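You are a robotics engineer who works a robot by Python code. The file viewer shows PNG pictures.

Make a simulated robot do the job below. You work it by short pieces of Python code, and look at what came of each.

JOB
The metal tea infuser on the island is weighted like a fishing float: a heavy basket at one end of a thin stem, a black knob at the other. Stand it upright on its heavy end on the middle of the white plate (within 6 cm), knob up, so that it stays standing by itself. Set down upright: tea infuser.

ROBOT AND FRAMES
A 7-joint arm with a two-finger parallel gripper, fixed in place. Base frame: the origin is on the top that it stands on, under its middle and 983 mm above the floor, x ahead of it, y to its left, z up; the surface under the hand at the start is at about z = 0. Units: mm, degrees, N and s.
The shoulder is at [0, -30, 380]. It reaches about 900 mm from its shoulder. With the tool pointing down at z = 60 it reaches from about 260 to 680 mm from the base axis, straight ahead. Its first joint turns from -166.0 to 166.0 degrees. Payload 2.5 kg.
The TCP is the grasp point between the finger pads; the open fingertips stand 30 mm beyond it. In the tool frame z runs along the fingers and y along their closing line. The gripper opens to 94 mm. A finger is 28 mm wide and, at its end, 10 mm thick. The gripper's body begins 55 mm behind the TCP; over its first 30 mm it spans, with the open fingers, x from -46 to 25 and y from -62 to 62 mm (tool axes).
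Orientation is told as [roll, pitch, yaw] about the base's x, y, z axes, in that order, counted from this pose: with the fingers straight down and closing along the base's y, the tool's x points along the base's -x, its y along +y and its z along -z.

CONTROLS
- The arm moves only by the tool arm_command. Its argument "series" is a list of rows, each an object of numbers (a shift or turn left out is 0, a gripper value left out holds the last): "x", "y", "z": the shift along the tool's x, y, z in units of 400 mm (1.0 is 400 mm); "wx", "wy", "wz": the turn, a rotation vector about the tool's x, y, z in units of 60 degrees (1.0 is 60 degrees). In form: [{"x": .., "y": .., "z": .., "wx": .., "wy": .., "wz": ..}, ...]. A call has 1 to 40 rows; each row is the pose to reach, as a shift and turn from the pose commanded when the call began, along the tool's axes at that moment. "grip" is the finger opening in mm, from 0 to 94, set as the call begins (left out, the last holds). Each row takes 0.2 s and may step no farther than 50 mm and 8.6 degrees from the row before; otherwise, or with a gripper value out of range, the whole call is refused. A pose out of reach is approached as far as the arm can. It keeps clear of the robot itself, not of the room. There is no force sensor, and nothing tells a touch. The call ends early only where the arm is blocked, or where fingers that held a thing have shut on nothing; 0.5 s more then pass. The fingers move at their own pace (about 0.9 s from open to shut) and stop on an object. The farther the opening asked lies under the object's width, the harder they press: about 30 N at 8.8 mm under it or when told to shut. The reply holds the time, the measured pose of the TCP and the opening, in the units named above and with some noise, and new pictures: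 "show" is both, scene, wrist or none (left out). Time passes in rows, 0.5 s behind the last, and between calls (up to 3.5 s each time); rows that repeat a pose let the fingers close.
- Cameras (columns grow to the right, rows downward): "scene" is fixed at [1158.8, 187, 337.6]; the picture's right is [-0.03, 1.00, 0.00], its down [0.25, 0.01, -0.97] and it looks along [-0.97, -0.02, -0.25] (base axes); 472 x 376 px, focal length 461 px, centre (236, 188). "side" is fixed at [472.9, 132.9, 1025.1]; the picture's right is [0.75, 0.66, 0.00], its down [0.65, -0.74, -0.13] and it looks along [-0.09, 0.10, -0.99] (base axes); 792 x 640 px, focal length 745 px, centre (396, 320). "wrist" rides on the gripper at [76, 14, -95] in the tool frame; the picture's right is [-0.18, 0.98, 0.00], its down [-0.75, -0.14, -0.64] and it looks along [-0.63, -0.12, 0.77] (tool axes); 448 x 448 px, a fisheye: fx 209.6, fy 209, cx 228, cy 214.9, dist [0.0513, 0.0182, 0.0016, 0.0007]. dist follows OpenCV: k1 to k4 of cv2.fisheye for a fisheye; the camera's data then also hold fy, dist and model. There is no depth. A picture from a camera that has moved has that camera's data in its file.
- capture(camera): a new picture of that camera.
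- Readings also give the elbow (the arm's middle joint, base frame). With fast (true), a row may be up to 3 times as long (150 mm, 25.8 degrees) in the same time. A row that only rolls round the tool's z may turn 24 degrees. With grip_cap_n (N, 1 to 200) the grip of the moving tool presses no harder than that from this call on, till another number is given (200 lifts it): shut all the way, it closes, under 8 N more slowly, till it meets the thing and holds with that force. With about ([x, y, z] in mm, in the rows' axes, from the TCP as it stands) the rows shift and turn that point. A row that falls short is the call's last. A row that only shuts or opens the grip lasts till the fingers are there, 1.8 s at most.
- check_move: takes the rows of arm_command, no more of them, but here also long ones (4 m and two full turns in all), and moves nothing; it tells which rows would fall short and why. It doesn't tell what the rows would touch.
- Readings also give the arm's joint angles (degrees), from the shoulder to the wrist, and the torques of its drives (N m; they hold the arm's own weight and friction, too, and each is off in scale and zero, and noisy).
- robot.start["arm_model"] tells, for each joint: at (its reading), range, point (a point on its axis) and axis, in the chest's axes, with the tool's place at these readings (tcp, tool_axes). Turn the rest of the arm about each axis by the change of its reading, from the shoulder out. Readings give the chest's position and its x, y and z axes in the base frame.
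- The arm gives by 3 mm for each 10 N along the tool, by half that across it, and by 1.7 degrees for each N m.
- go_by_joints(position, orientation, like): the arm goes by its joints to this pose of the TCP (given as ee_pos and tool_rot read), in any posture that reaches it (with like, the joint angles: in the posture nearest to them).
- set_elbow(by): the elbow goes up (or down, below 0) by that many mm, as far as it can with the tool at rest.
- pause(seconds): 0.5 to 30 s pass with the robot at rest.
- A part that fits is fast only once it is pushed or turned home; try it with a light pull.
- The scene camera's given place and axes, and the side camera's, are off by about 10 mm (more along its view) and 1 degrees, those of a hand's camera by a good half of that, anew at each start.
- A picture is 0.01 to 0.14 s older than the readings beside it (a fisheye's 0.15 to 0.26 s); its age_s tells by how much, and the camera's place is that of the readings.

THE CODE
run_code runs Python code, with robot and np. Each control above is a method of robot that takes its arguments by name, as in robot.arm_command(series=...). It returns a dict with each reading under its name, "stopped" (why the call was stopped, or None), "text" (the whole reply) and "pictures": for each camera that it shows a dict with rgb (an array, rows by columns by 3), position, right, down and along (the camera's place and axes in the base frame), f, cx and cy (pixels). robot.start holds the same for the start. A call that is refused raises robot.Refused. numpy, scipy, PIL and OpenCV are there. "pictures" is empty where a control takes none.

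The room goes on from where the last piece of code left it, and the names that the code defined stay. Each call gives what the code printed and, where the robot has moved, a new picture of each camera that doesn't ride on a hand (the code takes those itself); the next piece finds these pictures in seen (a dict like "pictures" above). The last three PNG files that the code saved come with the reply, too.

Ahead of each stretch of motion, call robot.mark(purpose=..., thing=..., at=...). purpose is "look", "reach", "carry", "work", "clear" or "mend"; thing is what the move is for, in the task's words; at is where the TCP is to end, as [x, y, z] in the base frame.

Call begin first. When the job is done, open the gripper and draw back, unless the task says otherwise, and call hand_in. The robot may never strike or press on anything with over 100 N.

Request:
begin()

```text
The code runs in /workdir/runs/start0.
time_s: 0.0
ee_pos: [202.7, 407.2, 361.5]
tool_rot: [0.2, 0.0, 0.0]
finger_gap: 93.9
joint angles: [-64.4, 24.1, 1.1, 96.2, -0.5, 59.6, 65.6]
joint torques: [-0.92, -14.61, -1.17, -4.38, 0.08, -0.12, -0.01]
elbow: [79.1, 136.3, 699.8]
chest position: [0.5, -1.2, 380.0]
chest axes: [[1.0, 0.0004, 0.0], [-0.0004, 1.0, 0.0], [0.0, 0.0, 1.0]]
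at 0 s; pictures: scene, side
```

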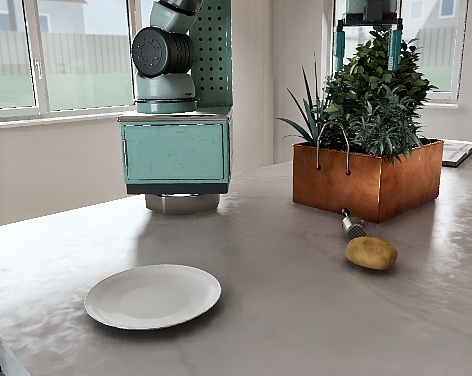

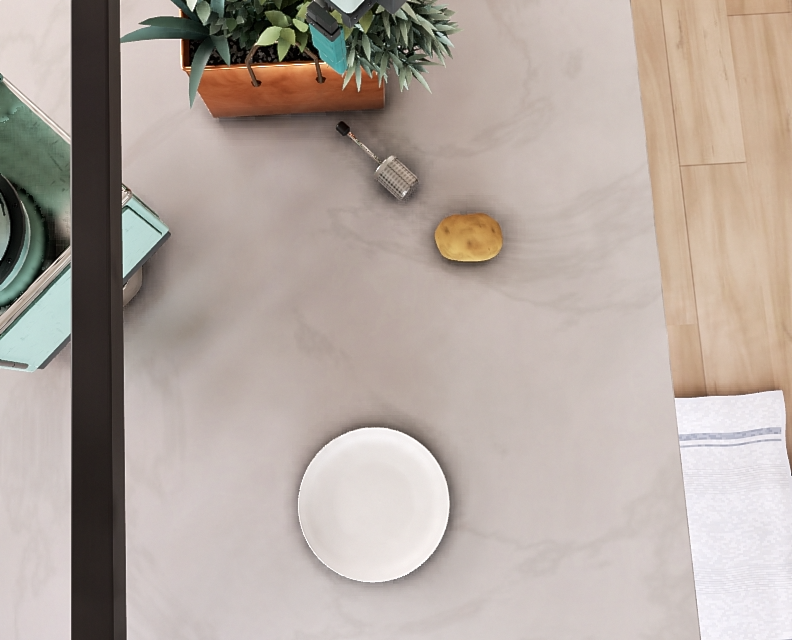

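```python
from PIL import Image
import json
print({k:(v if k!='pictures' else list(v)) for k,v in robot.start.items()})
P=robot.start['pictures']
for c in P: print(c,{k:v for k,v in P[c].items() if k!='rgb'})
def crop(p,box,s,name):
    im=Image.fromarray(p['rgb']).crop(box); im=im.resize((im.width*s,im.height*s),Image.BICUBIC); im.save(name)
crop(P['side'],(320,105,440,215),8,'a.png')
crop(P['scene'],(320,190,410,280),10,'b.png')
w=robot.capture(camera='wrist'); print(w.keys())
W=w['pictures']['wrist']; print({k:v for k,v in W.items() if k!='rgb'})
crop(W,(0,0,448,448),2,'c.png')
```

```text
{'stopped': None, 'text': 'time_s: 0.0\nee_pos: [202.7, 407.2, 361.5]\ntool_rot: [0.2, 0.0, 0.0]\nfinger_gap: 93.9\njoint angles: [-64.4, 24.1, 1.1, 96.2, -0.5, 59.6, 65.6]\njoint torques: [-0.92, -14.61, -1.17, -4.38, 0.08, -0.12, -0.01]\nelbow: [79.1, 136.3, 699.8]\nchest position: [0.5, -1.2, 380.0]\nchest axes: [[1.0, 0.0004, 0.0], [-0.0004, 1.0, 0.0], [0.0, 0.0, 1.0]]', 'time_s': 0.0, 'ee_pos': [202.7, 407.2, 361.5], 'tool_rot': [0.2, 0.0, 0.0], 'finger_gap': 93.9, 'joint angles': [-64.4, 24.1, 1.1, 96.2, -0.5, 59.6, 65.6], 'joint torques': [-0.92, -14.61, -1.17, -4.38, 0.08, -0.12, -0.01], 'elbow': [79.1, 136.3, 699.8], 'chest position': [0.5, -1.2, 380.0], 'chest axes': [[1.0, 0.0004, 0.0], [-0.0004, 1.0, 0.0], [0.0, 0.0, 1.0]], 'pictures': ['scene', 'wrist', 'side'], 'arm_model': {'at': [-64.38, 24.15, 1.1, 96.2, -0.52, 59.6, 65.63], 'range': [[-164.0, 164.0], [-84.0, 118.0], [-147.0, 147.0], [2.0, 147.0], [-164.0, 164.0], [-115.0, 115.0], [-172.0, 172.0]], 'point': [[0.0, -30.0, -110.0], [0.0, -30.0, 0.0], [19.4, 10.5, 100.1], [78.7, 135.9, 318.5], [123.7, 234.5, 298.2], [202.2, 407.9, 186.8], [202.2, 407.9, 116.8]], 'axis': [[0.0, 0.0, -1.0], [-0.9017, 0.4323, 0.0], [0.1769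, 0.3689, 0.9125], [-0.9091, 0.4164, 0.0079], [0.3558, 0.7862, -0.5052], [-0.9111, 0.4123, 0.0], [0.0004, 0.0009, -1.0]], 'slides': [False, False, False, False, False, False, False], 'tcp': [202.3, 408.0, -18.2], 'tool_axes': [[-1.0, -0.0004, -0.0004], [-0.0004, 1.0, 0.0009], [0.0004, 0.0009, -1.0]]}}
scene {'position': array([1158.8,  187. ,  337.6]), 'right': array([-0.0255,  0.9997,  0.    ]), 'down': array([ 0.2474,  0.0063, -0.9689]), 'along': array([-0.9686, -0.0247, -0.2475]), 'f': 460.8, 'cx': 236.0, 'cy': 188.0, 'age_s': 0.024}
wrist {'position': array([125.6, 423.2, 457.1]), 'right': array([0.1837, 0.9829, 0.0012]), 'down': array([ 0.7532, -0.1415,  0.6425]), 'along': array([ 0.6317, -0.1172, -0.7664]), 'f': 209.6, 'cx': 228.0, 'cy': 214.9, 'fy': 209.0, 'dist': array([0.0513, 0.0182, 0.0016, 0.0007]), 'model': 'fisheye', 'age_s': 0.206}
side {'position': array([ 472.9,  132.9, 1025.1]), 'right': array([0.7507, 0.6607, 0.    ]), 'down': array([ 0.6547, -0.7438, -0.1345]), 'along': array([-0.0889,  0.101 , -0.9909]), 'f': 745.2, 'cx': 396.0, 'cy': 320.0, 'age_s': 0.023}
dict_keys(['stopped', 'text', 'taken', 'pictures'])
{'position': array([125.6, 423.2, 457.1]), 'right': array([0.1837, 0.9829, 0.0012]), 'down': array([ 0.7532, -0.1415,  0.6425]), 'along': array([ 0.6317, -0.1172, -0.7664]), 'f': 209.6, 'cx': 228.0, 'cy': 214.9, 'fy': 209.0, 'dist': array([0.0513, 0.0182, 0.0016, 0.0007]), 'model': 'fisheye', 'age_s': 0.206}
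at 0 s; pictures: a.png, b.png, c.png
```

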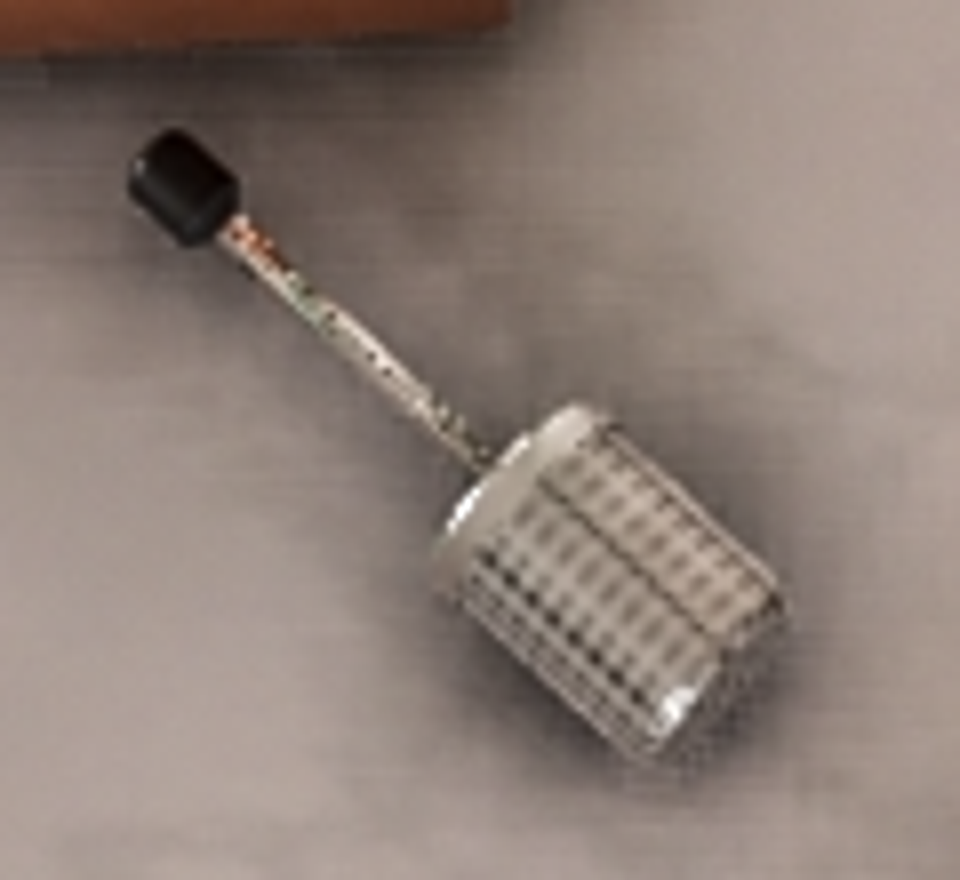

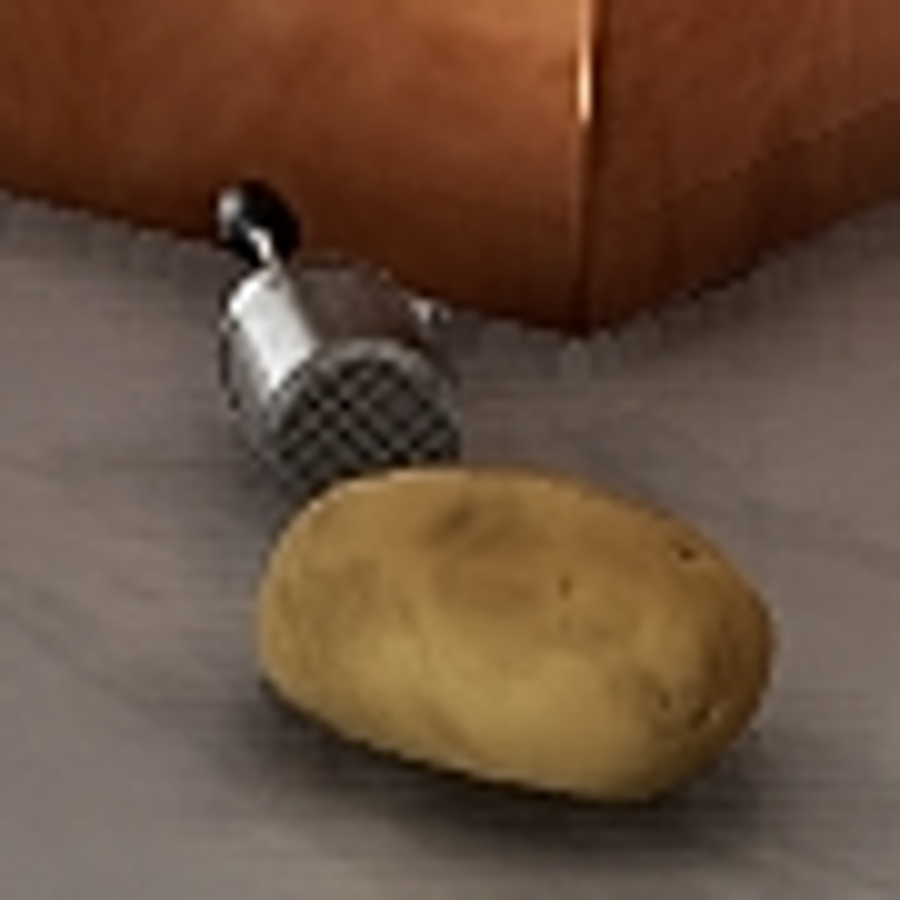

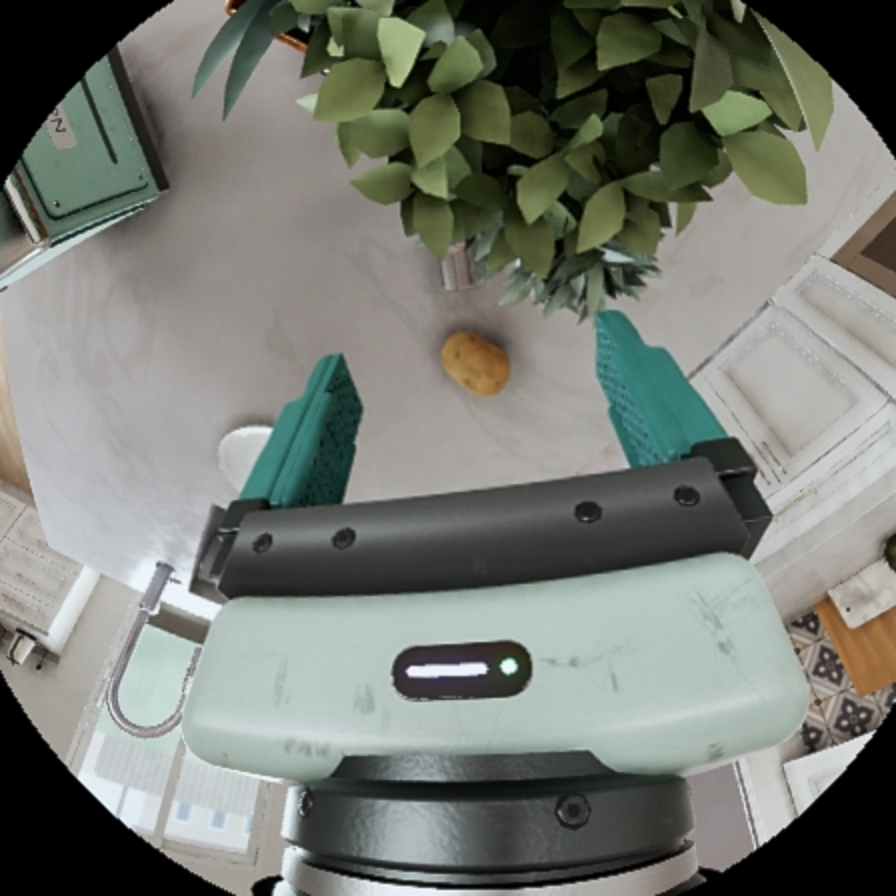

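```python
import cv2
from scipy.spatial.transform import Rotation as Rot
np.set_printoptions(precision=1,suppress=True)
def ray(p,u,v):
    if p.get('model')=='fisheye':
        K=np.array([[p['f'],0,p['cx']],[0,p['fy'],p['cy']],[0,0,1.]])
        x,y=cv2.fisheye.undistortPoints(np.array([[[u,v]]],float),K,np.array(p['dist'],float))[0,0]
    else: x,y=(u-p['cx'])/p['f'],(v-p['cy'])/p['f']
    d=np.array(p['along'])+x*np.array(p['right'])+y*np.array(p['down'])
    return np.array(p['position']),d/np.linalg.norm(d)
def onz(p,u,v,z):
    o,d=ray(p,u,v); return o+d*(z-o[2])/d[2]
def tri(*rs):
    A=sum(np.eye(3)-np.outer(d,d) for o,d in rs); b=sum((np.eye(3)-np.outer(d,d))@o for o,d in rs)
    X=np.linalg.solve(A,b); return X,[round(float(np.linalg.norm(np.cross(X-o,d))),1) for o,d in rs]
def proj(p,X):
    D=np.atleast_2d(X)-np.array(p['position']); c=np.stack([D@p['right'],D@p['down'],D@p['along']],1)
    if p.get('model')=='fisheye':
        r=np.hypot(c[:,0],c[:,1]); t=np.arctan2(r,c[:,2]); k=p['dist']; td=t*(1+k[0]*t**2+k[1]*t**4+k[2]*t**6+k[3]*t**8)
        return np.stack([p['cx']+p['f']*td*c[:,0]/r,p['cy']+p['fy']*td*c[:,1]/r],1)
    return np.stack([p['cx']+p['f']*c[:,0]/c[:,2],p['cy']+p['f']*c[:,1]/c[:,2]],1)
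S,C=P['side'],P['scene']
print('knob',tri(ray(S,343,128.4),ray(C,345.8,212)))
print('bottom',tri(ray(S,410,190.5),ray(C,356.5,233)))
print('potato',tri(ray(S,468.5,237.5),ray(C,371.5,253.3)), tri(ray(S,468.5,237.5),ray(C,371.5,253.3),ray(W,238,182)))
print('plate',tri(ray(S,374,504.5),ray(C,152.5,295)))
print('planter corner',tri(ray(S,384,108),ray(C,378.5,223.5)),tri(ray(S,215,118),ray(C,293,202)))
print('planter top',tri(ray(S,183,68),ray(C,293,145)))
for z in (0,20):
  print(z,[onz(S,*q,z) for q in [(338,123.5),(348,133),(383,166),(410,190.5),(374.5,177),(393,155),(299,505),(450,505),(374,427),(374,582)]])
crop(C,(70,250,240,345),6,'a.png'); crop(S,(100,0,520,280),3,'b.png'); crop(C,(260,0,472,280),4,'c.png')
```

```text
knob (array([148.3, 400.9,  22.9]), [10.8, 10.8])
bottom (array([278.2, 396. ,  19.2]), [10.7, 10.7])
potato (array([383.5, 398.9,  19. ]), [10.6, 10.6]) (array([385.4, 398.7,  20.8]), [11.3, 10.1, 1.8])
plate (array([522.6,  37.1,   6.1]), [6.4, 6.4])
planter corner (array([165.8, 470.1,   1.4]), [12.3, 12.3]) (array([ -8.2, 296.2,   1.4]), [10.8, 10.8])
planter top (array([-11.9, 293.5, 151.7]), [9.3, 9.3])
0 [array([129.6, 396.5,   0. ]), array([149.9, 395.4,   0. ]), array([220.3, 391.7,   0. ]), array([273.1, 390. ,   0. ]), array([222. , 371.5,   0. ]), array([220.2, 413.4,   0. ]), array([448.8, -36.9,   0. ]), array([601. ,  97.1,   0. ]), array([455.6, 107.2,   0. ]), array([590.5, -44.8,   0. ])]
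20 [array([136.3, 391.4,  20. ]), array([156.2, 390.3,  20. ]), array([225.3, 386.7,  20. ]), array([277., 385.,  20.]), array([226.9, 366.9,  20. ]), array([225.2, 408. ,  20. ]), array([449.3, -33.6,  20. ]), array([598.5,  97.8,  20. ]), array([455.9, 107.7,  20. ]), array([588.2, -41.4,  20. ])]
at 0 s; pictures: a.png, b.png, c.png
```

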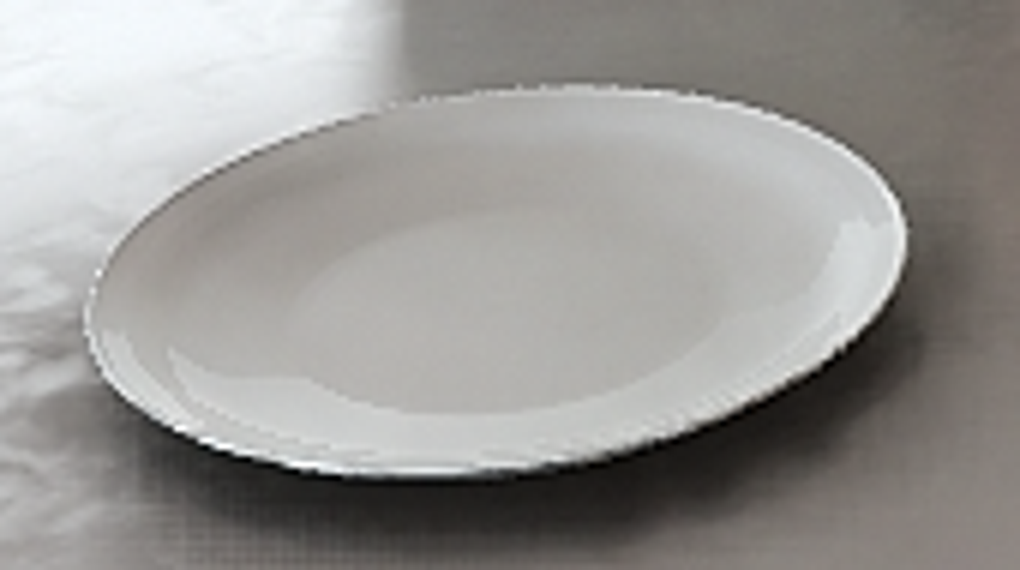

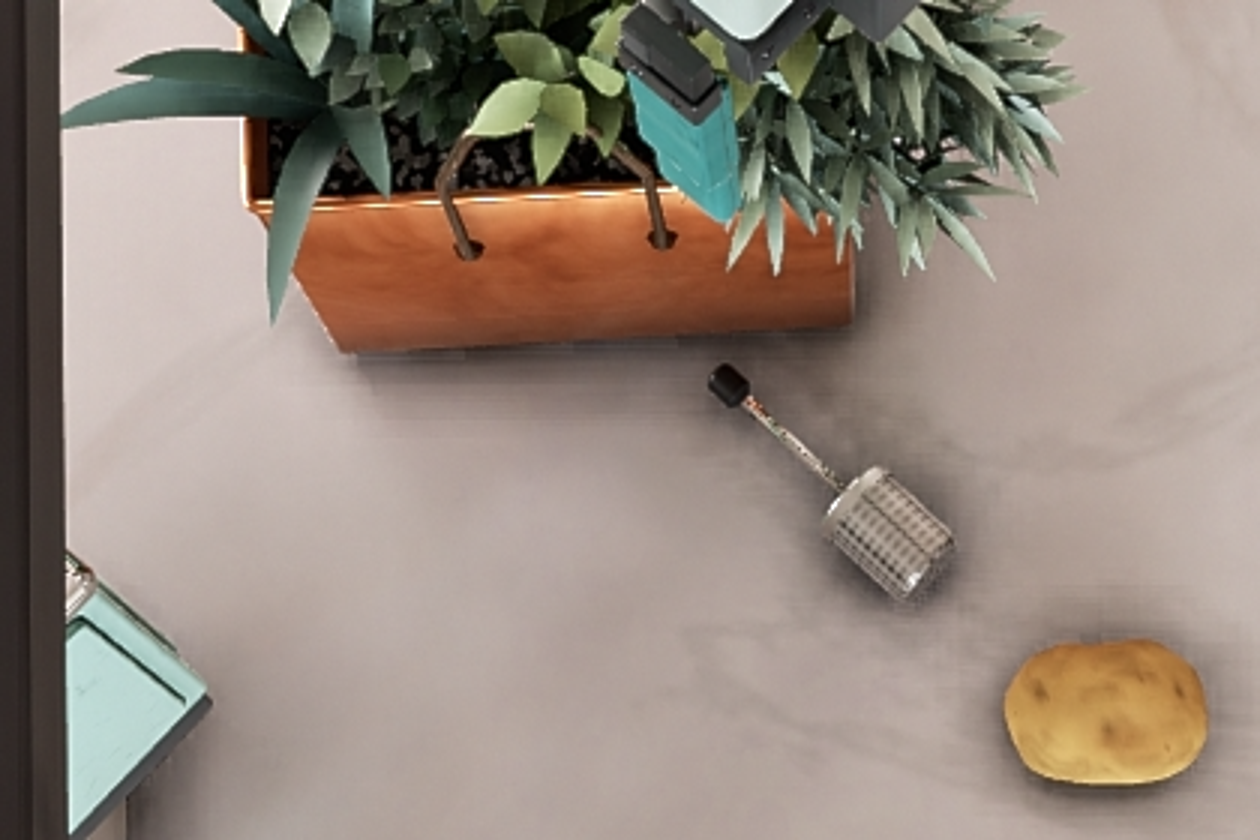

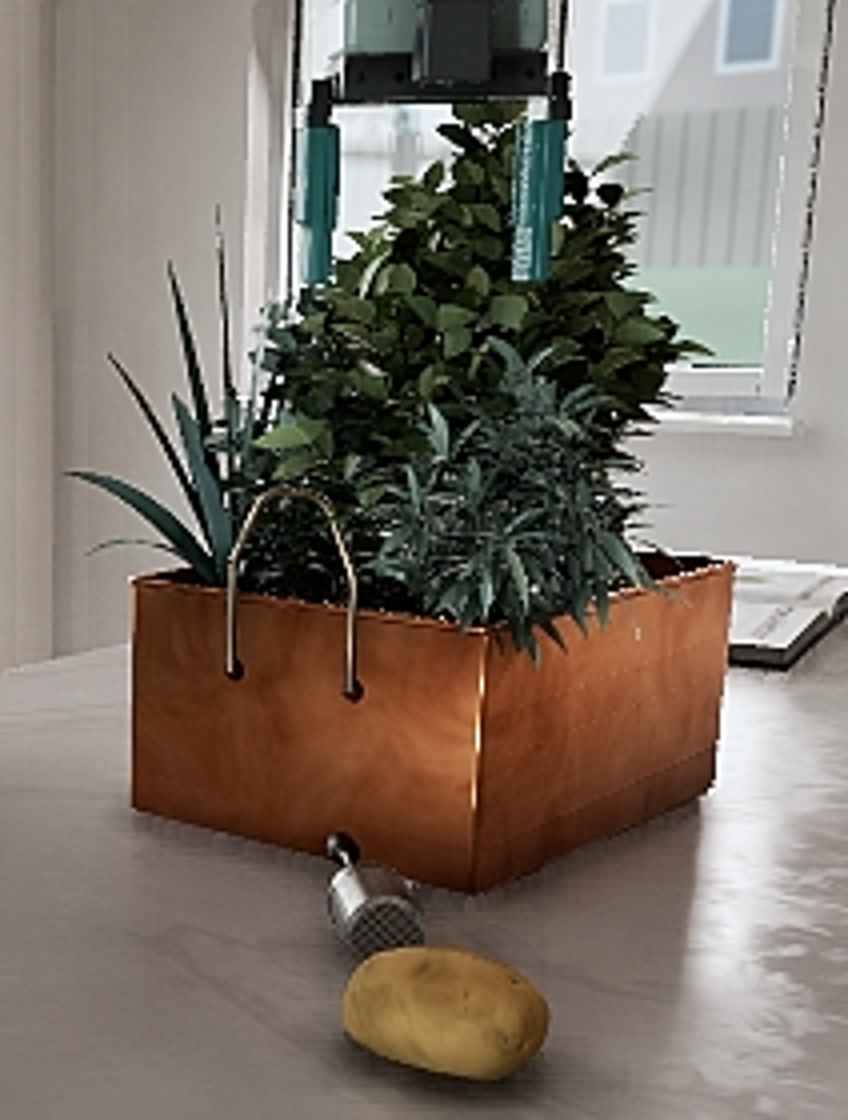

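```python
from PIL import ImageDraw
from scipy.optimize import least_squares
R0=np.diag([-1.,1,-1])
def Rof(rpy): return Rot.from_euler('xyz',rpy,degrees=True).as_matrix()@R0
def rpyof(R): return Rot.from_matrix(R@R0.T).as_euler('xyz',degrees=True)
def over(p,box,s,pts,name,col='red'):
    im=Image.fromarray(p['rgb']).crop(box); im=im.resize((im.width*s,im.height*s),Image.BICUBIC); d=ImageDraw.Draw(im)
    if len(pts):
      for u,v in proj(p,np.array(pts)):
        x,y=(u-box[0])*s,(v-box[1])*s; d.ellipse([x-2,y-2,x+2,y+2],fill=col)
    if name: im.save(name)
    return im
def tips(pos,R,gap):
    return [np.array(pos)+R@np.array([x,s*(gap/2+t),30]) for x in(-14,14) for s in(-1,1) for t in(0,10)]
st=robot.start
T=tips(st['ee_pos'],Rof(st['tool_rot']),94)
over(C,(320,0,420,90),10,T,'a.png'); over(S,(290,0,410,100),8,T,'b.png'); over(W,(90,130,400,310),4,T,'c.png')
rimC=np.array([(84,320),(100,265),(200,182),(400,103),(580,86),(750,104),(870,170),(908,240),(850,342),(700,428),(450,474),(250,457),(130,402)])/6+[70,250]
for z in(10,15,20,25):
    q=np.array([onz(C,*u,z) for u in rimC])[:,:2]
    r=least_squares(lambda a:np.hypot(*(q-a[:2]).T)-a[2],[520,30,100]); print(z,r.x,np.abs(r.fun).max())
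inC=np.array([(292,330),(380,240),(530,208),(680,235),(735,290),(650,375),(480,413),(340,388)])/6+[70,250]
for z in(0,4,8):
    q=np.array([onz(C,*u,z) for u in inC])[:,:2]
    r=least_squares(lambda a:np.hypot(*(q-a[:2]).T)-a[2],[520,30,100]); print(z,r.x,np.abs(r.fun).max())
```

```text
10 [520.9  46.8 102.6] 4.131821708527141
15 [530.6  48.9 101. ] 4.068760120365411
20 [540.4  51.   99.4] 4.0056987967403614
25 [550.1  53.2  97.9] 3.9426378236515376
0 [528.4  49.2  53.7] 1.8940456866296245
4 [535.8  50.8  53.1] 1.871604441718219
8 [543.3  52.5  52.4] 1.8491635373041007
at 0 s; pictures: a.png, b.png, c.png
```

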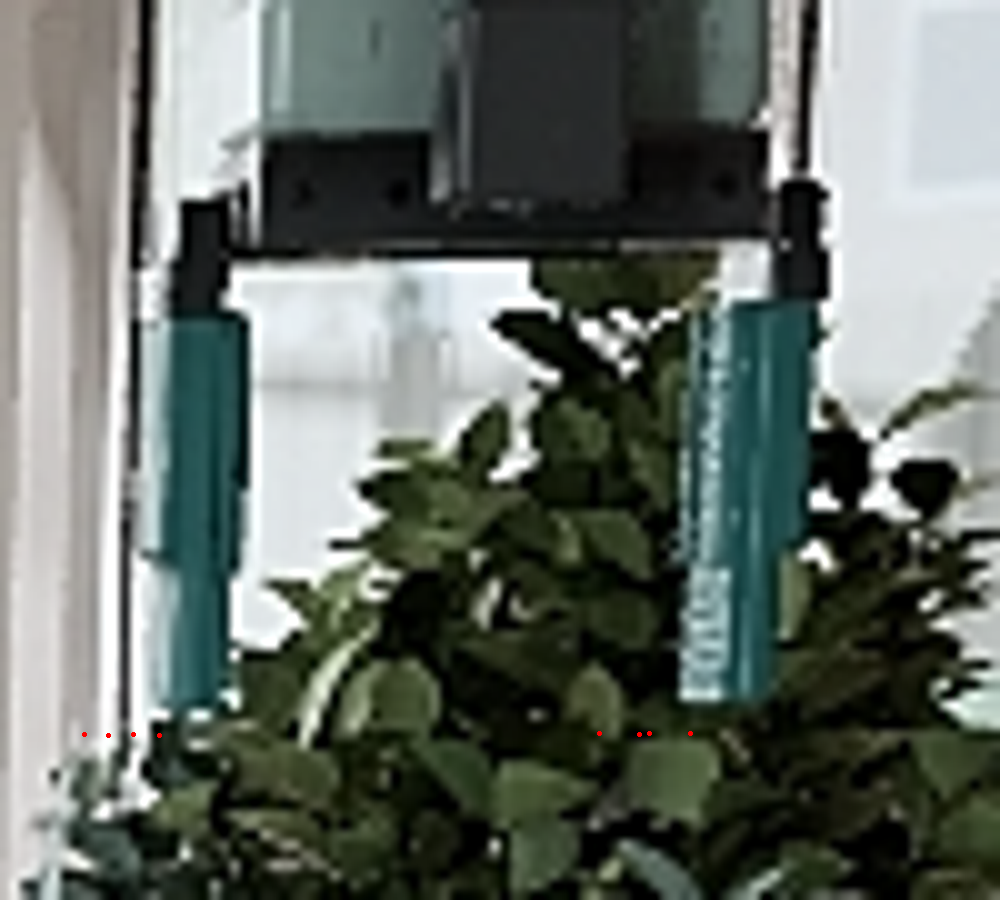

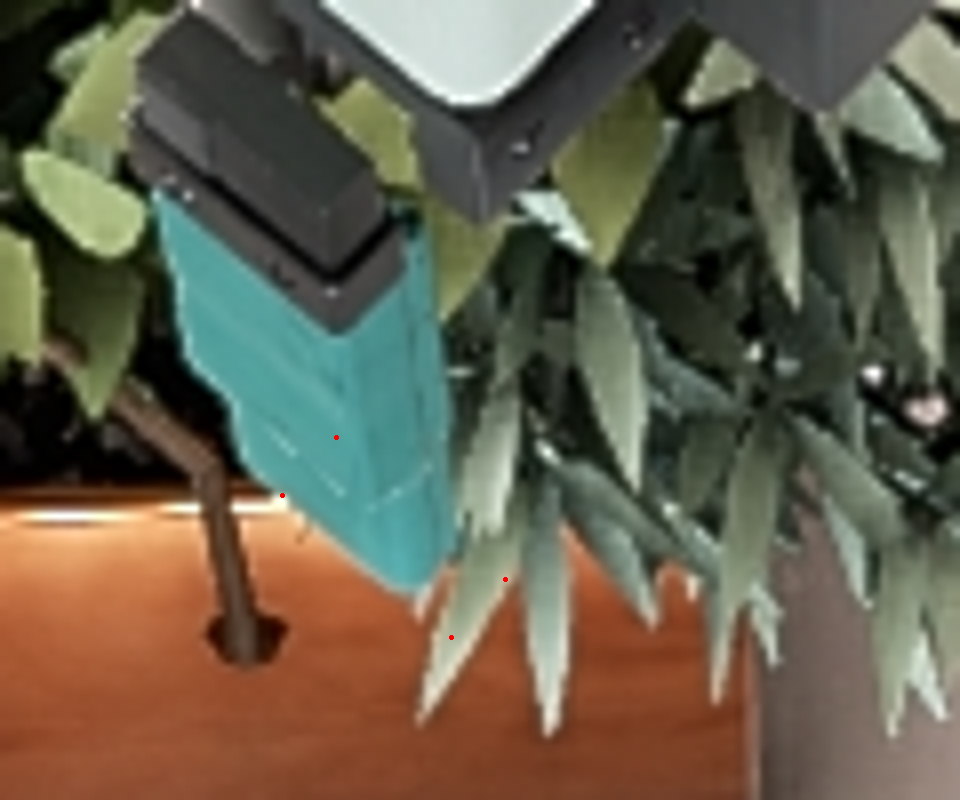

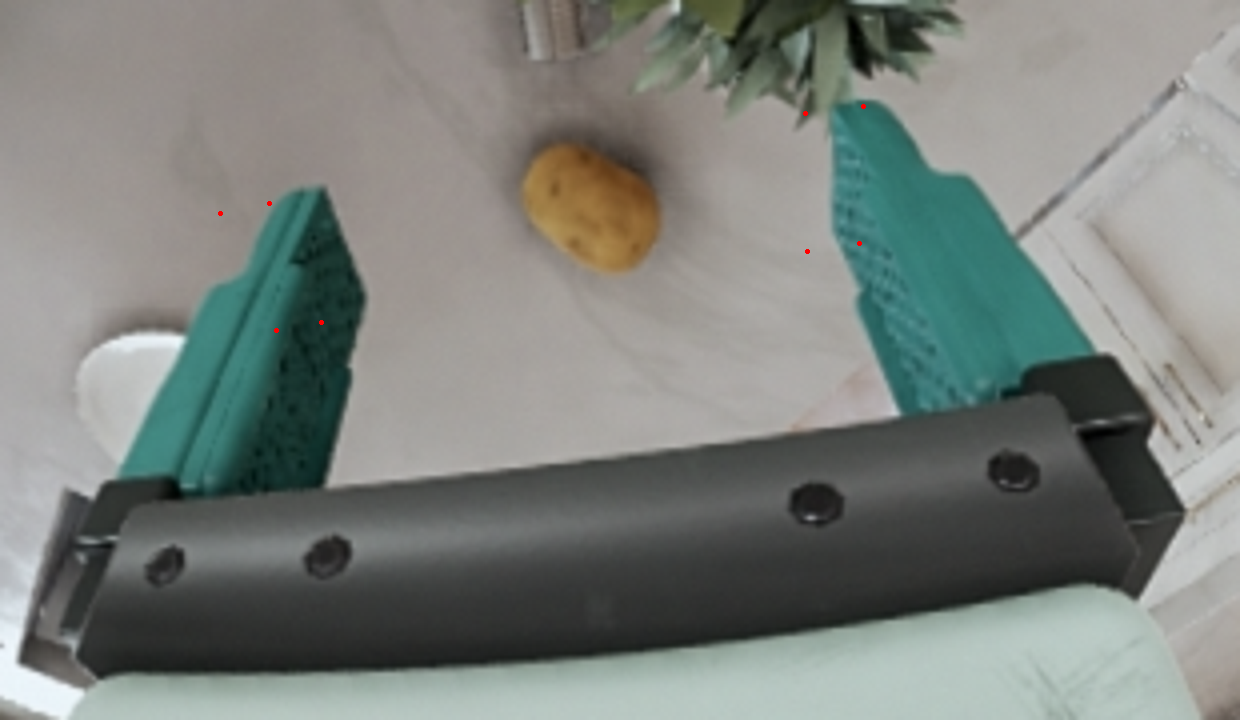

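```python
M=robot.start['arm_model']; q0=np.array(M['at']); PT=np.array(M['point'])+[0.5,-1.2,380]; AX=np.array(M['axis']); AX/=np.linalg.norm(AX,axis=1)[:,None]
TC=np.array(M['tcp'])+[0.5,-1.2,380]; TR=np.array(M['tool_axes']).T; RG=np.array(M['range'])
def fk(q):
    R=np.eye(3); t=np.zeros(3); pts=[]
    for i in range(7):
        pts.append(R@PT[i]+t)
        Ri=Rot.from_rotvec(AX[i]*np.radians(q[i]-q0[i])).as_matrix()
        t=t+R@(PT[i]-Ri@PT[i]); R=R@Ri
    return R@TC+t,R@TR,np.array(pts)
def ik(p,R,qi):
    def f(q):
        a,b,_=fk(q); return np.r_[a-p,300*Rot.from_matrix(b@R.T).as_rotvec(),0.02*(q-qi)]
    r=least_squares(f,np.clip(qi,RG[:,0]+.1,RG[:,1]-.1),bounds=(RG[:,0],RG[:,1])); return r.x,np.abs(r.fun[:6]).max()
def RX(a): return Rot.from_euler('x',a,degrees=True).as_matrix()
def RY(a): return Rot.from_euler('y',a,degrees=True).as_matrix()
def RZ(a): return Rot.from_euler('z',a,degrees=True).as_matrix()
Rg=RZ(-2.6)@RX(25)@R0
print(Rg, rpyof(Rg))
G=np.array([208,389,20.]); pg=G-20*Rg[:,2]
qg,e=ik(pg,Rg,q0); print(qg,e,fk(qg)[2])
from scipy.spatial.transform import Slerp
for hd in(-90,-60,-30,0,30,45,60,75,90):
    Re=RZ(hd+180)@RY(90)@R0
    sl=Slerp([0,1],Rot.from_matrix([Rg,Re])); q=qg; em=0
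    pe=np.array([527,33,80])-20*Re[:,2]
    for s in np.linspace(0,1,12):
        q,e=ik(pg*(1-s)+pe*s+[0,0,110*np.sin(np.pi*s)],sl(s).as_matrix(),q); em=max(em,e)
    print(hd,round(np.degrees(Rot.from_matrix(Re@Rg.T).magnitude())),q,round(em,1),fk(q)[2][[3,5]].ravel())
```

```text
[[-1.   0.   0. ]
 [ 0.   0.9  0.4]
 [ 0.   0.4 -0.9]] [25.   0.  -2.6]
[-46.6  58.5  12.9 119.4 -10.9 -18.1  65.1] 0.011036497925583918 [[  0.5 -31.2 270. ]
 [  0.5 -31.2 380. ]
 [ 64.7  36.8 437.3]
 [221.5 215.1 540.2]
 [231.  260.5 440.2]
 [203.7 294.1 224. ]
 [205.  323.6 160.5]]
-90 137 [-28.4  96.9   1.   41.8 -68.5 108.9 -37.4] 0.0 [315.6 140.  299.  527.  258.   80. ]
-60 157 [-36.5  83.9  -6.2  81.2 -82.8  85.6 -15.5] 0.0 [298.4 184.2 382.  414.5 227.9  80. ]
-30 178 [ -47.1   83.4  -20.   104.9 -108.6   73.3   13.3] 0.0 [259.6 229.5 387.  332.1 145.5  80. ]
0 161 [ 33.8  98.4  39.8 116.1 -30.6 -97.2 128.6] 0.0 [ 311.1 -210.   298.   302.    32.9   80.1]
30 140 [ 51.4  97.   40.5 111.8 -64.  -58.1 140.4] 0.0 [ 243.9 -296.9  307.1  332.2  -79.6   80.1]
45 131 [ 71.7 118.   62.2 104.2  54.1  16.5   0.4] 0.1 [ 130.6 -319.7  193.   367.9 -126.1   80. ]
60 121 [ 68.4 118.   68.   93.6   2.7  29.7  52.6] 0.0 [ 149.2 -312.6  196.   414.6 -161.9   80. ]
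75 113 [ 60.6 116.1  71.8  80.1  -6.   50.1  62.7] 0.0 [ 190.1 -295.4  208.5  468.8 -184.4   80. ]
90 106 [ 48.2 109.9  66.9  63.3   1.7  71.3  59.4] 0.0 [ 251.9 -261.   241.6  527.1 -192.    80. ]
at 0 s; pictures: none, as the robot has not moved
```

```python
cmd={'p':np.array([202.7,407.2,361.6]),'R':R0.copy()}
log=[]
def rows_of(poses):
    out=[]
    for p,R in poses:
        d=cmd['R'].T@(p-cmd['p'])/400; w=np.degrees(Rot.from_matrix(cmd['R'].T@R).as_rotvec())/60
        out.append(dict(x=float(d[0]),y=float(d[1]),z=float(d[2]),wx=float(w[0]),wy=float(w[1]),wz=float(w[2])))
    return out
def bez(c,s):
    c=[np.array(a,float) for a in c]
    while len(c)>1: c=[a*(1-s)+b*s for a,b in zip(c,c[1:])]
    return c[0]
def ease(n): t=np.arange(1,n+1)/n; return t*t*(3-2*t)
def curve(ctrl,R,n):
    sl=Slerp([0,1],Rot.from_matrix([cmd['R'],R]))
    return [(bez([cmd['p']]+list(ctrl),s),sl(s).as_matrix()) for s in ease(n)]
def run(poses,**k):
    r=robot.arm_command(series=rows_of(poses),**k)
    if r['stopped'] is None: cmd['p'],cmd['R']=poses[-1]
    print(r['text']); print('cmd',cmd['p'],rpyof(cmd['R']),'stopped',r['stopped']); return r
def snap(r):
    d={c:robot.capture(camera=c)['pictures'][c] for c in('wrist','scene','side')}
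    d['pos']=np.array(r['ee_pos']); d['R']=Rof(r['tool_rot']); d['gap']=r['finger_gap']; d['q']=np.array(r['joint angles']); log.append(d); return d
pre=G-110*Rg[:,2]+[22,0,0]
ps=curve([[235,315,345],[240,290,220],pre],Rg,15)
ck=robot.check_move(series=rows_of(ps)); print(ck['text'])
```

```text
every row is in reach
at 0 s; pictures: scene, side
```

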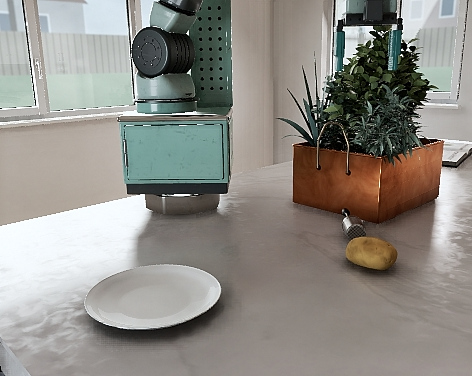

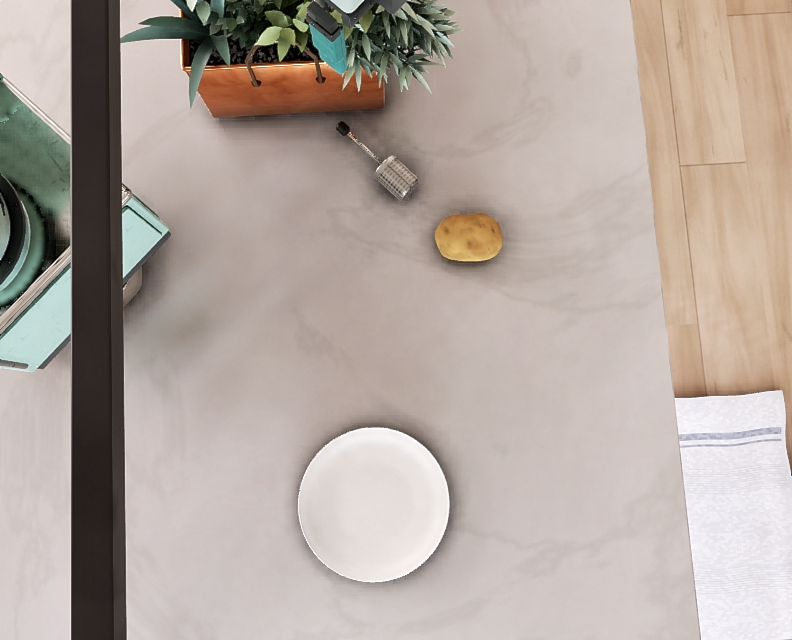

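```python
robot.mark(purpose='reach',thing='tea infuser',at=[float(v) for v in pg])
r=run(ps,grip=22); D1=snap(r)
T=tips(D1['pos'],D1['R'],D1['gap'])
over(D1['wrist'],(100,60,360,320),4,T,'a.png'); over(D1['scene'],(230,60,410,270),5,T,'b.png'); over(D1['side'],(180,40,460,260),4,T,'c.png')
```

```text
time_s: 3.4
ee_pos: [226.6, 342.9, 118.7]
tool_rot: [24.8, 0.0, -2.3]
finger_gap: 21.8
joint angles: [-28.2, 47.6, 27.9, 128.0, 18.2, -11.5, 28.4]
joint torques: [-0.65, -14.62, 1.36, -0.75, -0.11, -0.31, 0.03]
elbow: [251.0, 122.3, 602.2]
joints allow a turn about the tool's z of: [230.0, -320.0]
chest position: [0.5, -1.2, 380.0]
chest axes: [[1.0, 0.0, 0.0], [0.0, 1.0, 0.0], [0.0, 0.0, 1.0]]
cmd [227.9 342.6 119.7] [25.   0.  -2.6] stopped None
at 3 s; pictures: scene, side, a.png, b.png, c.png
```

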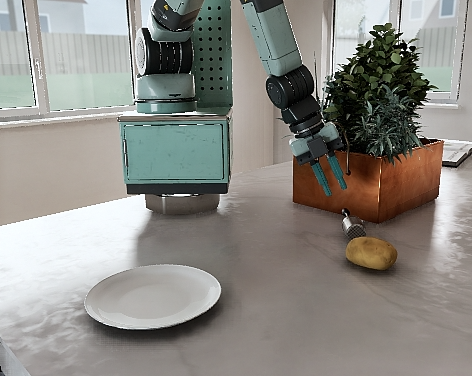

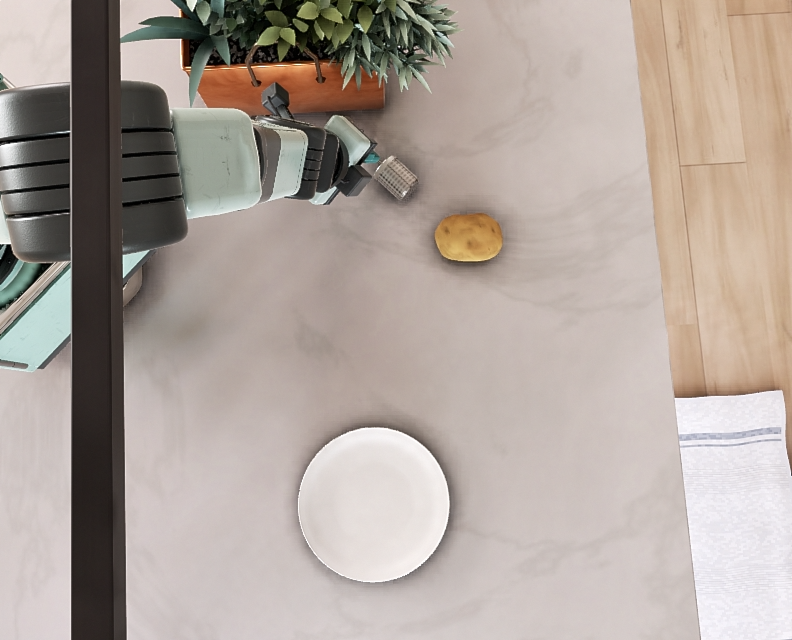

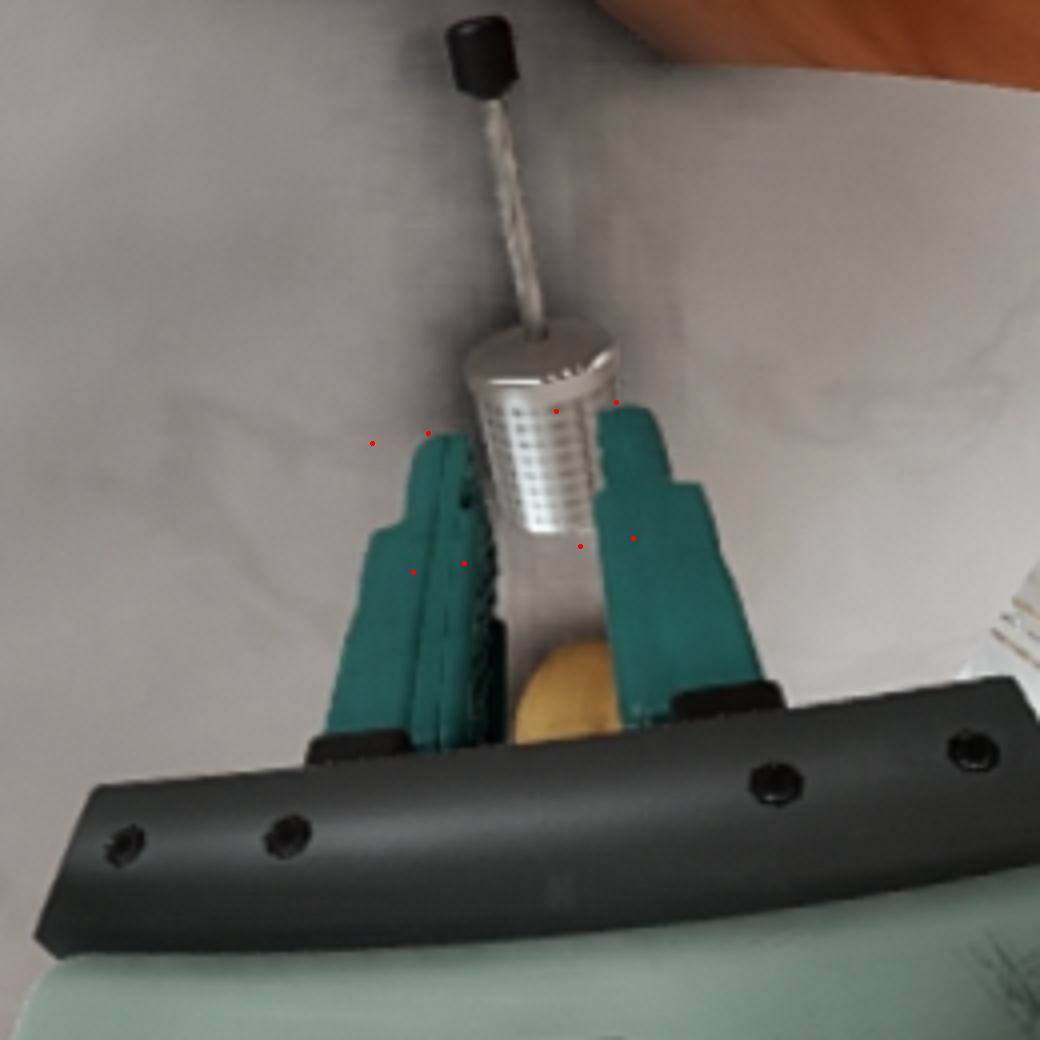

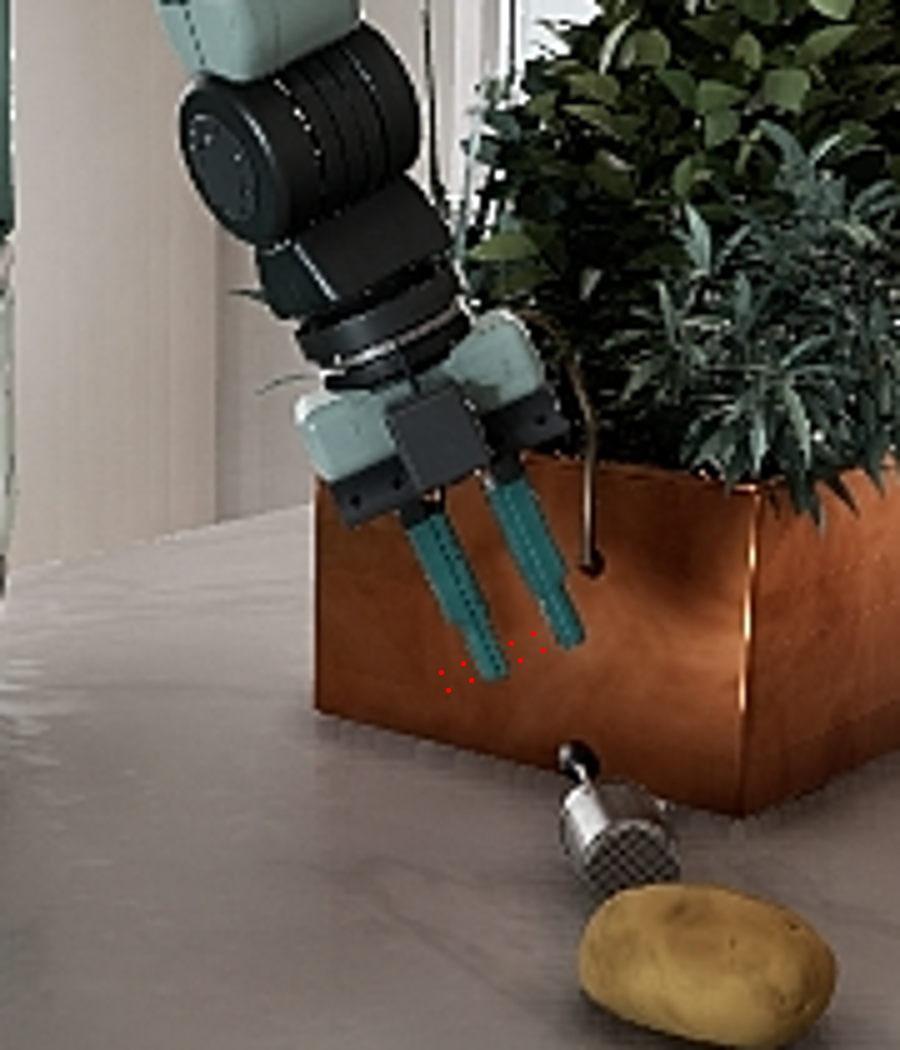

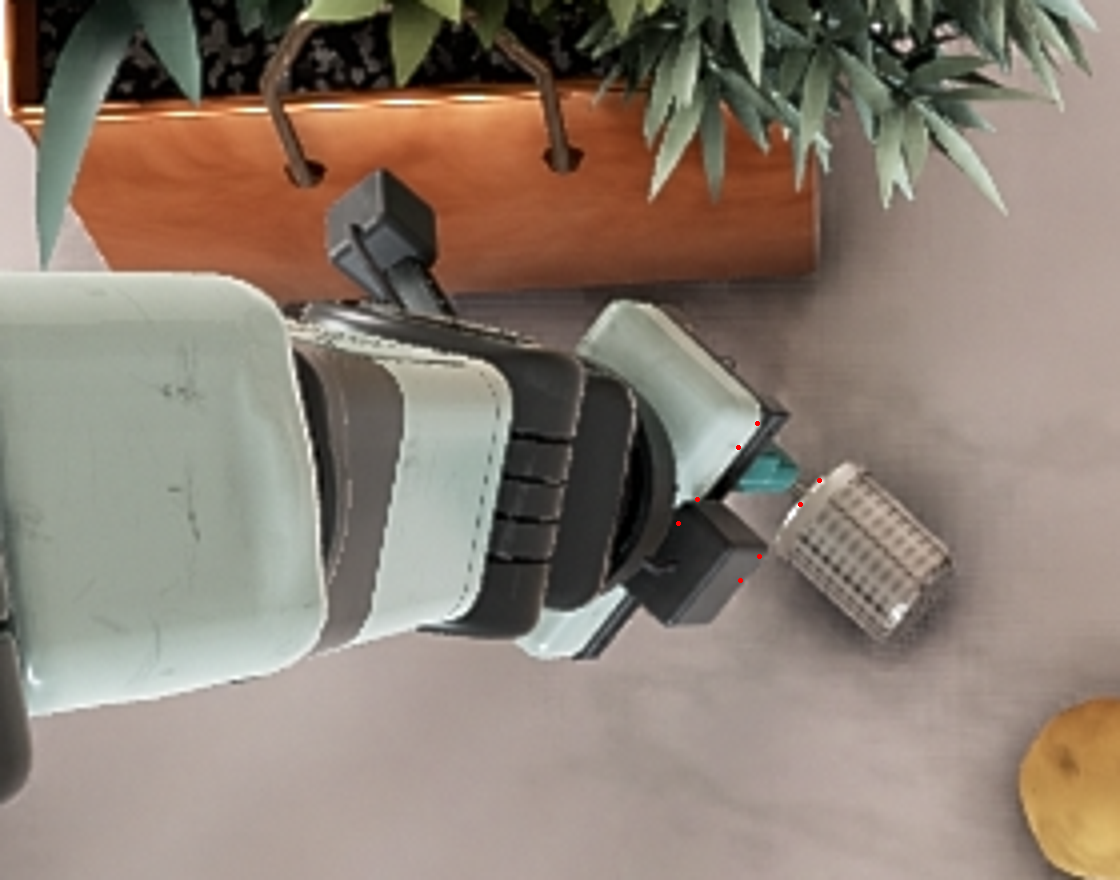

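```python
D0=dict(wrist=W,scene=C,side=S,pos=np.array(st['ee_pos']),R=Rof(st['tool_rot']),gap=93.9)
def corr(D,c,x):
    p=dict(D[c]); i=['wrist','scene','side'].index(c); t=x[6*i:6*i+3]; w=x[6*i+3:6*i+6]
    B=np.array([p['right'],p['down'],p['along']]).T; B2=B@Rot.from_rotvec(np.radians(w)).as_matrix()
    p['position']=np.array(p['position'])+B@t; p['right'],p['down'],p['along']=B2.T; return p
def px(u,v,o,s): return np.array([u/s+o[0],v/s+o[1]])
toolobs=[(D0,'wrist',(14,-47,30),px(325,187,(90,130),4),1),(D0,'wrist',(-14,-47,30),px(366,300,(90,130),4),1.5),(D0,'wrist',(14,47,30),px(833,101,(90,130),4),1),(D0,'wrist',(-14,47,30),px(835,232,(90,130),4),1.5),
(D1,'wrist',(14,-10.9,30),px(467,433,(100,60),4),1),(D1,'wrist',(14,10.9,30),px(598,408,(100,60),4),1),
(D0,'scene',(0,-52,30),px(192,706,(320,0),10),.7),(D0,'scene',(0,52,30),px(725,701,(320,0),10),.7),
(D1,'scene',(-14,-15.9,30),px(495,681,(230,60),5),.7),(D1,'scene',(-14,15.9,30),px(572,646,(230,60),5),.7),
(D0,'side',(-14,-57,30),px(412,602,(290,0),8),1),(D0,'side',(14,-57,30),px(240,462,(290,0),8),1),(D1,'side',(-14,20.9,30),px(800,466,(180,40),4),1.5)]
wobs={'knob':[(D0,'side',(343,128.4),.7),(D0,'scene',(345.8,212),.7),(D1,'wrist',px(483,56,(100,60),4),.7)],
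'lid':[(D0,'side',px(497,480,(320,105),8),1.5),(D1,'wrist',px(538,336,(100,60),4),1)],
'bottom':[(D0,'side',(410,190.5),1),(D0,'scene',(356.5,233),1)],
'potato':[(D0,'side',(468.5,237.5),1),(D0,'scene',(371.5,253.3),1),(D0,'wrist',(238,182),1)],
'c1':[(D0,'side',(384,108),1.5),(D0,'scene',(378.5,223.5),1.5)],'c2':[(D0,'side',(214,117.5),1.5),(D0,'scene',(293,202),1.5)],
'h1':[(D0,'side',px(563,158,(180,40),4),1),(D0,'scene',px(592,566,(230,60),5),1)]}
names=list(wobs)
rimS=[(299,505),(450,505),(374,427),(374,582)]
def solve():
    global X,WP
    names=list(wobs)
    w0=np.concatenate([tri(*[ray(D[c],*u) for D,c,u,s in wobs[n]])[0] for n in names])
    def f(x):
        r=[x[:18]/np.array([4,4,5,.7,.7,.7]+[7,7,12,.8,.8,.8]*2)]
        for D,c,t,u,s in toolobs: r.append((proj(corr(D,c,x),D['pos']+D['R']@np.array(t))[0]-u)/s)
        for i,n in enumerate(names):
            Xw=x[22+3*i:25+3*i]
            for D,c,u,s in wobs[n]: r.append((proj(corr(D,c,x),Xw)[0]-u)/s)
            if n in('c1','c2'): r.append([Xw[2]/1.])
            if n=='bottom': r.append([(Xw[2]-19.5)/1.5])
        pl=x[18:22]; cc=corr(D0,'scene',x); cs=corr(D0,'side',x)
        r.append([(np.hypot(*(onz(cc,*u,pl[2])[:2]-pl[:2]))-pl[3])/2.5 for u in rimC]); r.append([(np.hypot(*(onz(cs,*u,pl[2])[:2]-pl[:2]))-pl[3])/1.5 for u in rimS])
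        return np.concatenate(r)
    s=least_squares(f,np.r_[np.zeros(18),527,33,15,100,w0]); X=s.x; WP={n:X[22+3*i:25+3*i] for i,n in enumerate(names)}
    print(X[:18].reshape(3,6),'plate',X[18:22]); print(WP); print(s.fun); print('sd',np.sqrt(np.diag(np.linalg.inv(s.jac.T@s.jac)))[18:31])
solve()
wc=corr(D1,'wrist',X)
for z in(17,20,23): print(z,[onz(wc,*px(u,v,(100,60),4),z) for u,v in[(483,56),(494,105),(538,336),(466,372),(620,347)]])
q=np.array([onz(corr(D0,'scene',X),*u,3) for u in inC])[:,:2]; print(least_squares(lambda a:np.hypot(*(q-a[:2]).T)-a[2],[520,30,100]).x)
over(wc,(180,50,290,210),7,T,'a.png'); over(wc,(0,0,448,448),2,[],'b.png')
```

```text
[[-6.4  2.6 -7.6 -0.3 -0.4  0.4]
 [-1.7 -4.   5.5 -0.3 -0.8  0.6]
 [-0.5  1.7  0.2 -0.1  0.5 -0.3]] plate [532.8  36.9  17.9  99.8]
{'knob': array([156.9, 391. ,  22.9]), 'lid': array([231.7, 389.7,  16.7]), 'bottom': array([285.8, 387.4,  19.8]), 'potato': array([390.8, 390.6,  21.3]), 'c1': array([173. , 460. ,   0.1]), 'c2': array([  0.5, 286.2,   0. ]), 'h1': array([115.9, 400.9, 102.8])}
[-1.6  0.6 -1.5 -0.4 -0.5  0.5 -0.2 -0.6  0.5 -0.4 -1.   0.7 -0.1  0.2
  0.  -0.2  0.7 -0.4 -1.2  1.3  0.3  1.3 -0.4  1.3 -0.5  0.7  1.6 -2.3
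 -0.8 -1.2  0.   0.2 -0.3 -0.4  1.3 -0.9  0.3  0.3 -0.3  0.3  0.1 -0.2
 -0.5  0.3 -0.   0.3 -0.4  0.1  0.3 -0.2  0.  -0.  -0.   0.   0.1 -0.2
 -0.2  0.4  0.2  0.1 -0.1 -0.5  0.1  0.3  0.1  0.2 -0.2 -0.4  0.4  0.1
  0.  -0.1 -0.2  0.1  0.   0.1 -0.1 -0.3  0.1  0.1  0.1 -1.   0.4  0.2
  0.7 -0.4 -0.1 -0.3  0.2  0.1  0.3  0.2 -0.1 -0.2  0.   0. ]
sd [3.4 2.4 2.7 0.7 1.  1.  1.8 1.7 1.8 3.9 1.9 1.5 1.3]
17 [array([157.3, 393.2,  17. ]), array([169.5, 392.9,  17. ]), array([231.5, 389.6,  17. ]), array([233.4, 367.4,  17. ]), array([243.8, 413.4,  17. ])]
20 [array([157.1, 392. ,  20. ]), array([169.1, 391.7,  20. ]), array([230.2, 388.4,  20. ]), array([232.1, 366.5,  20. ]), array([242.4, 411.8,  20. ])]
23 [array([157. , 390.8,  23. ]), array([168.8, 390.4,  23. ]), array([228.9, 387.2,  23. ]), array([230.8, 365.7,  23. ]), array([240.9, 410.3,  23. ])]
[530.4  37.2  53.1]
at 3 s; pictures: a.png, b.png
```

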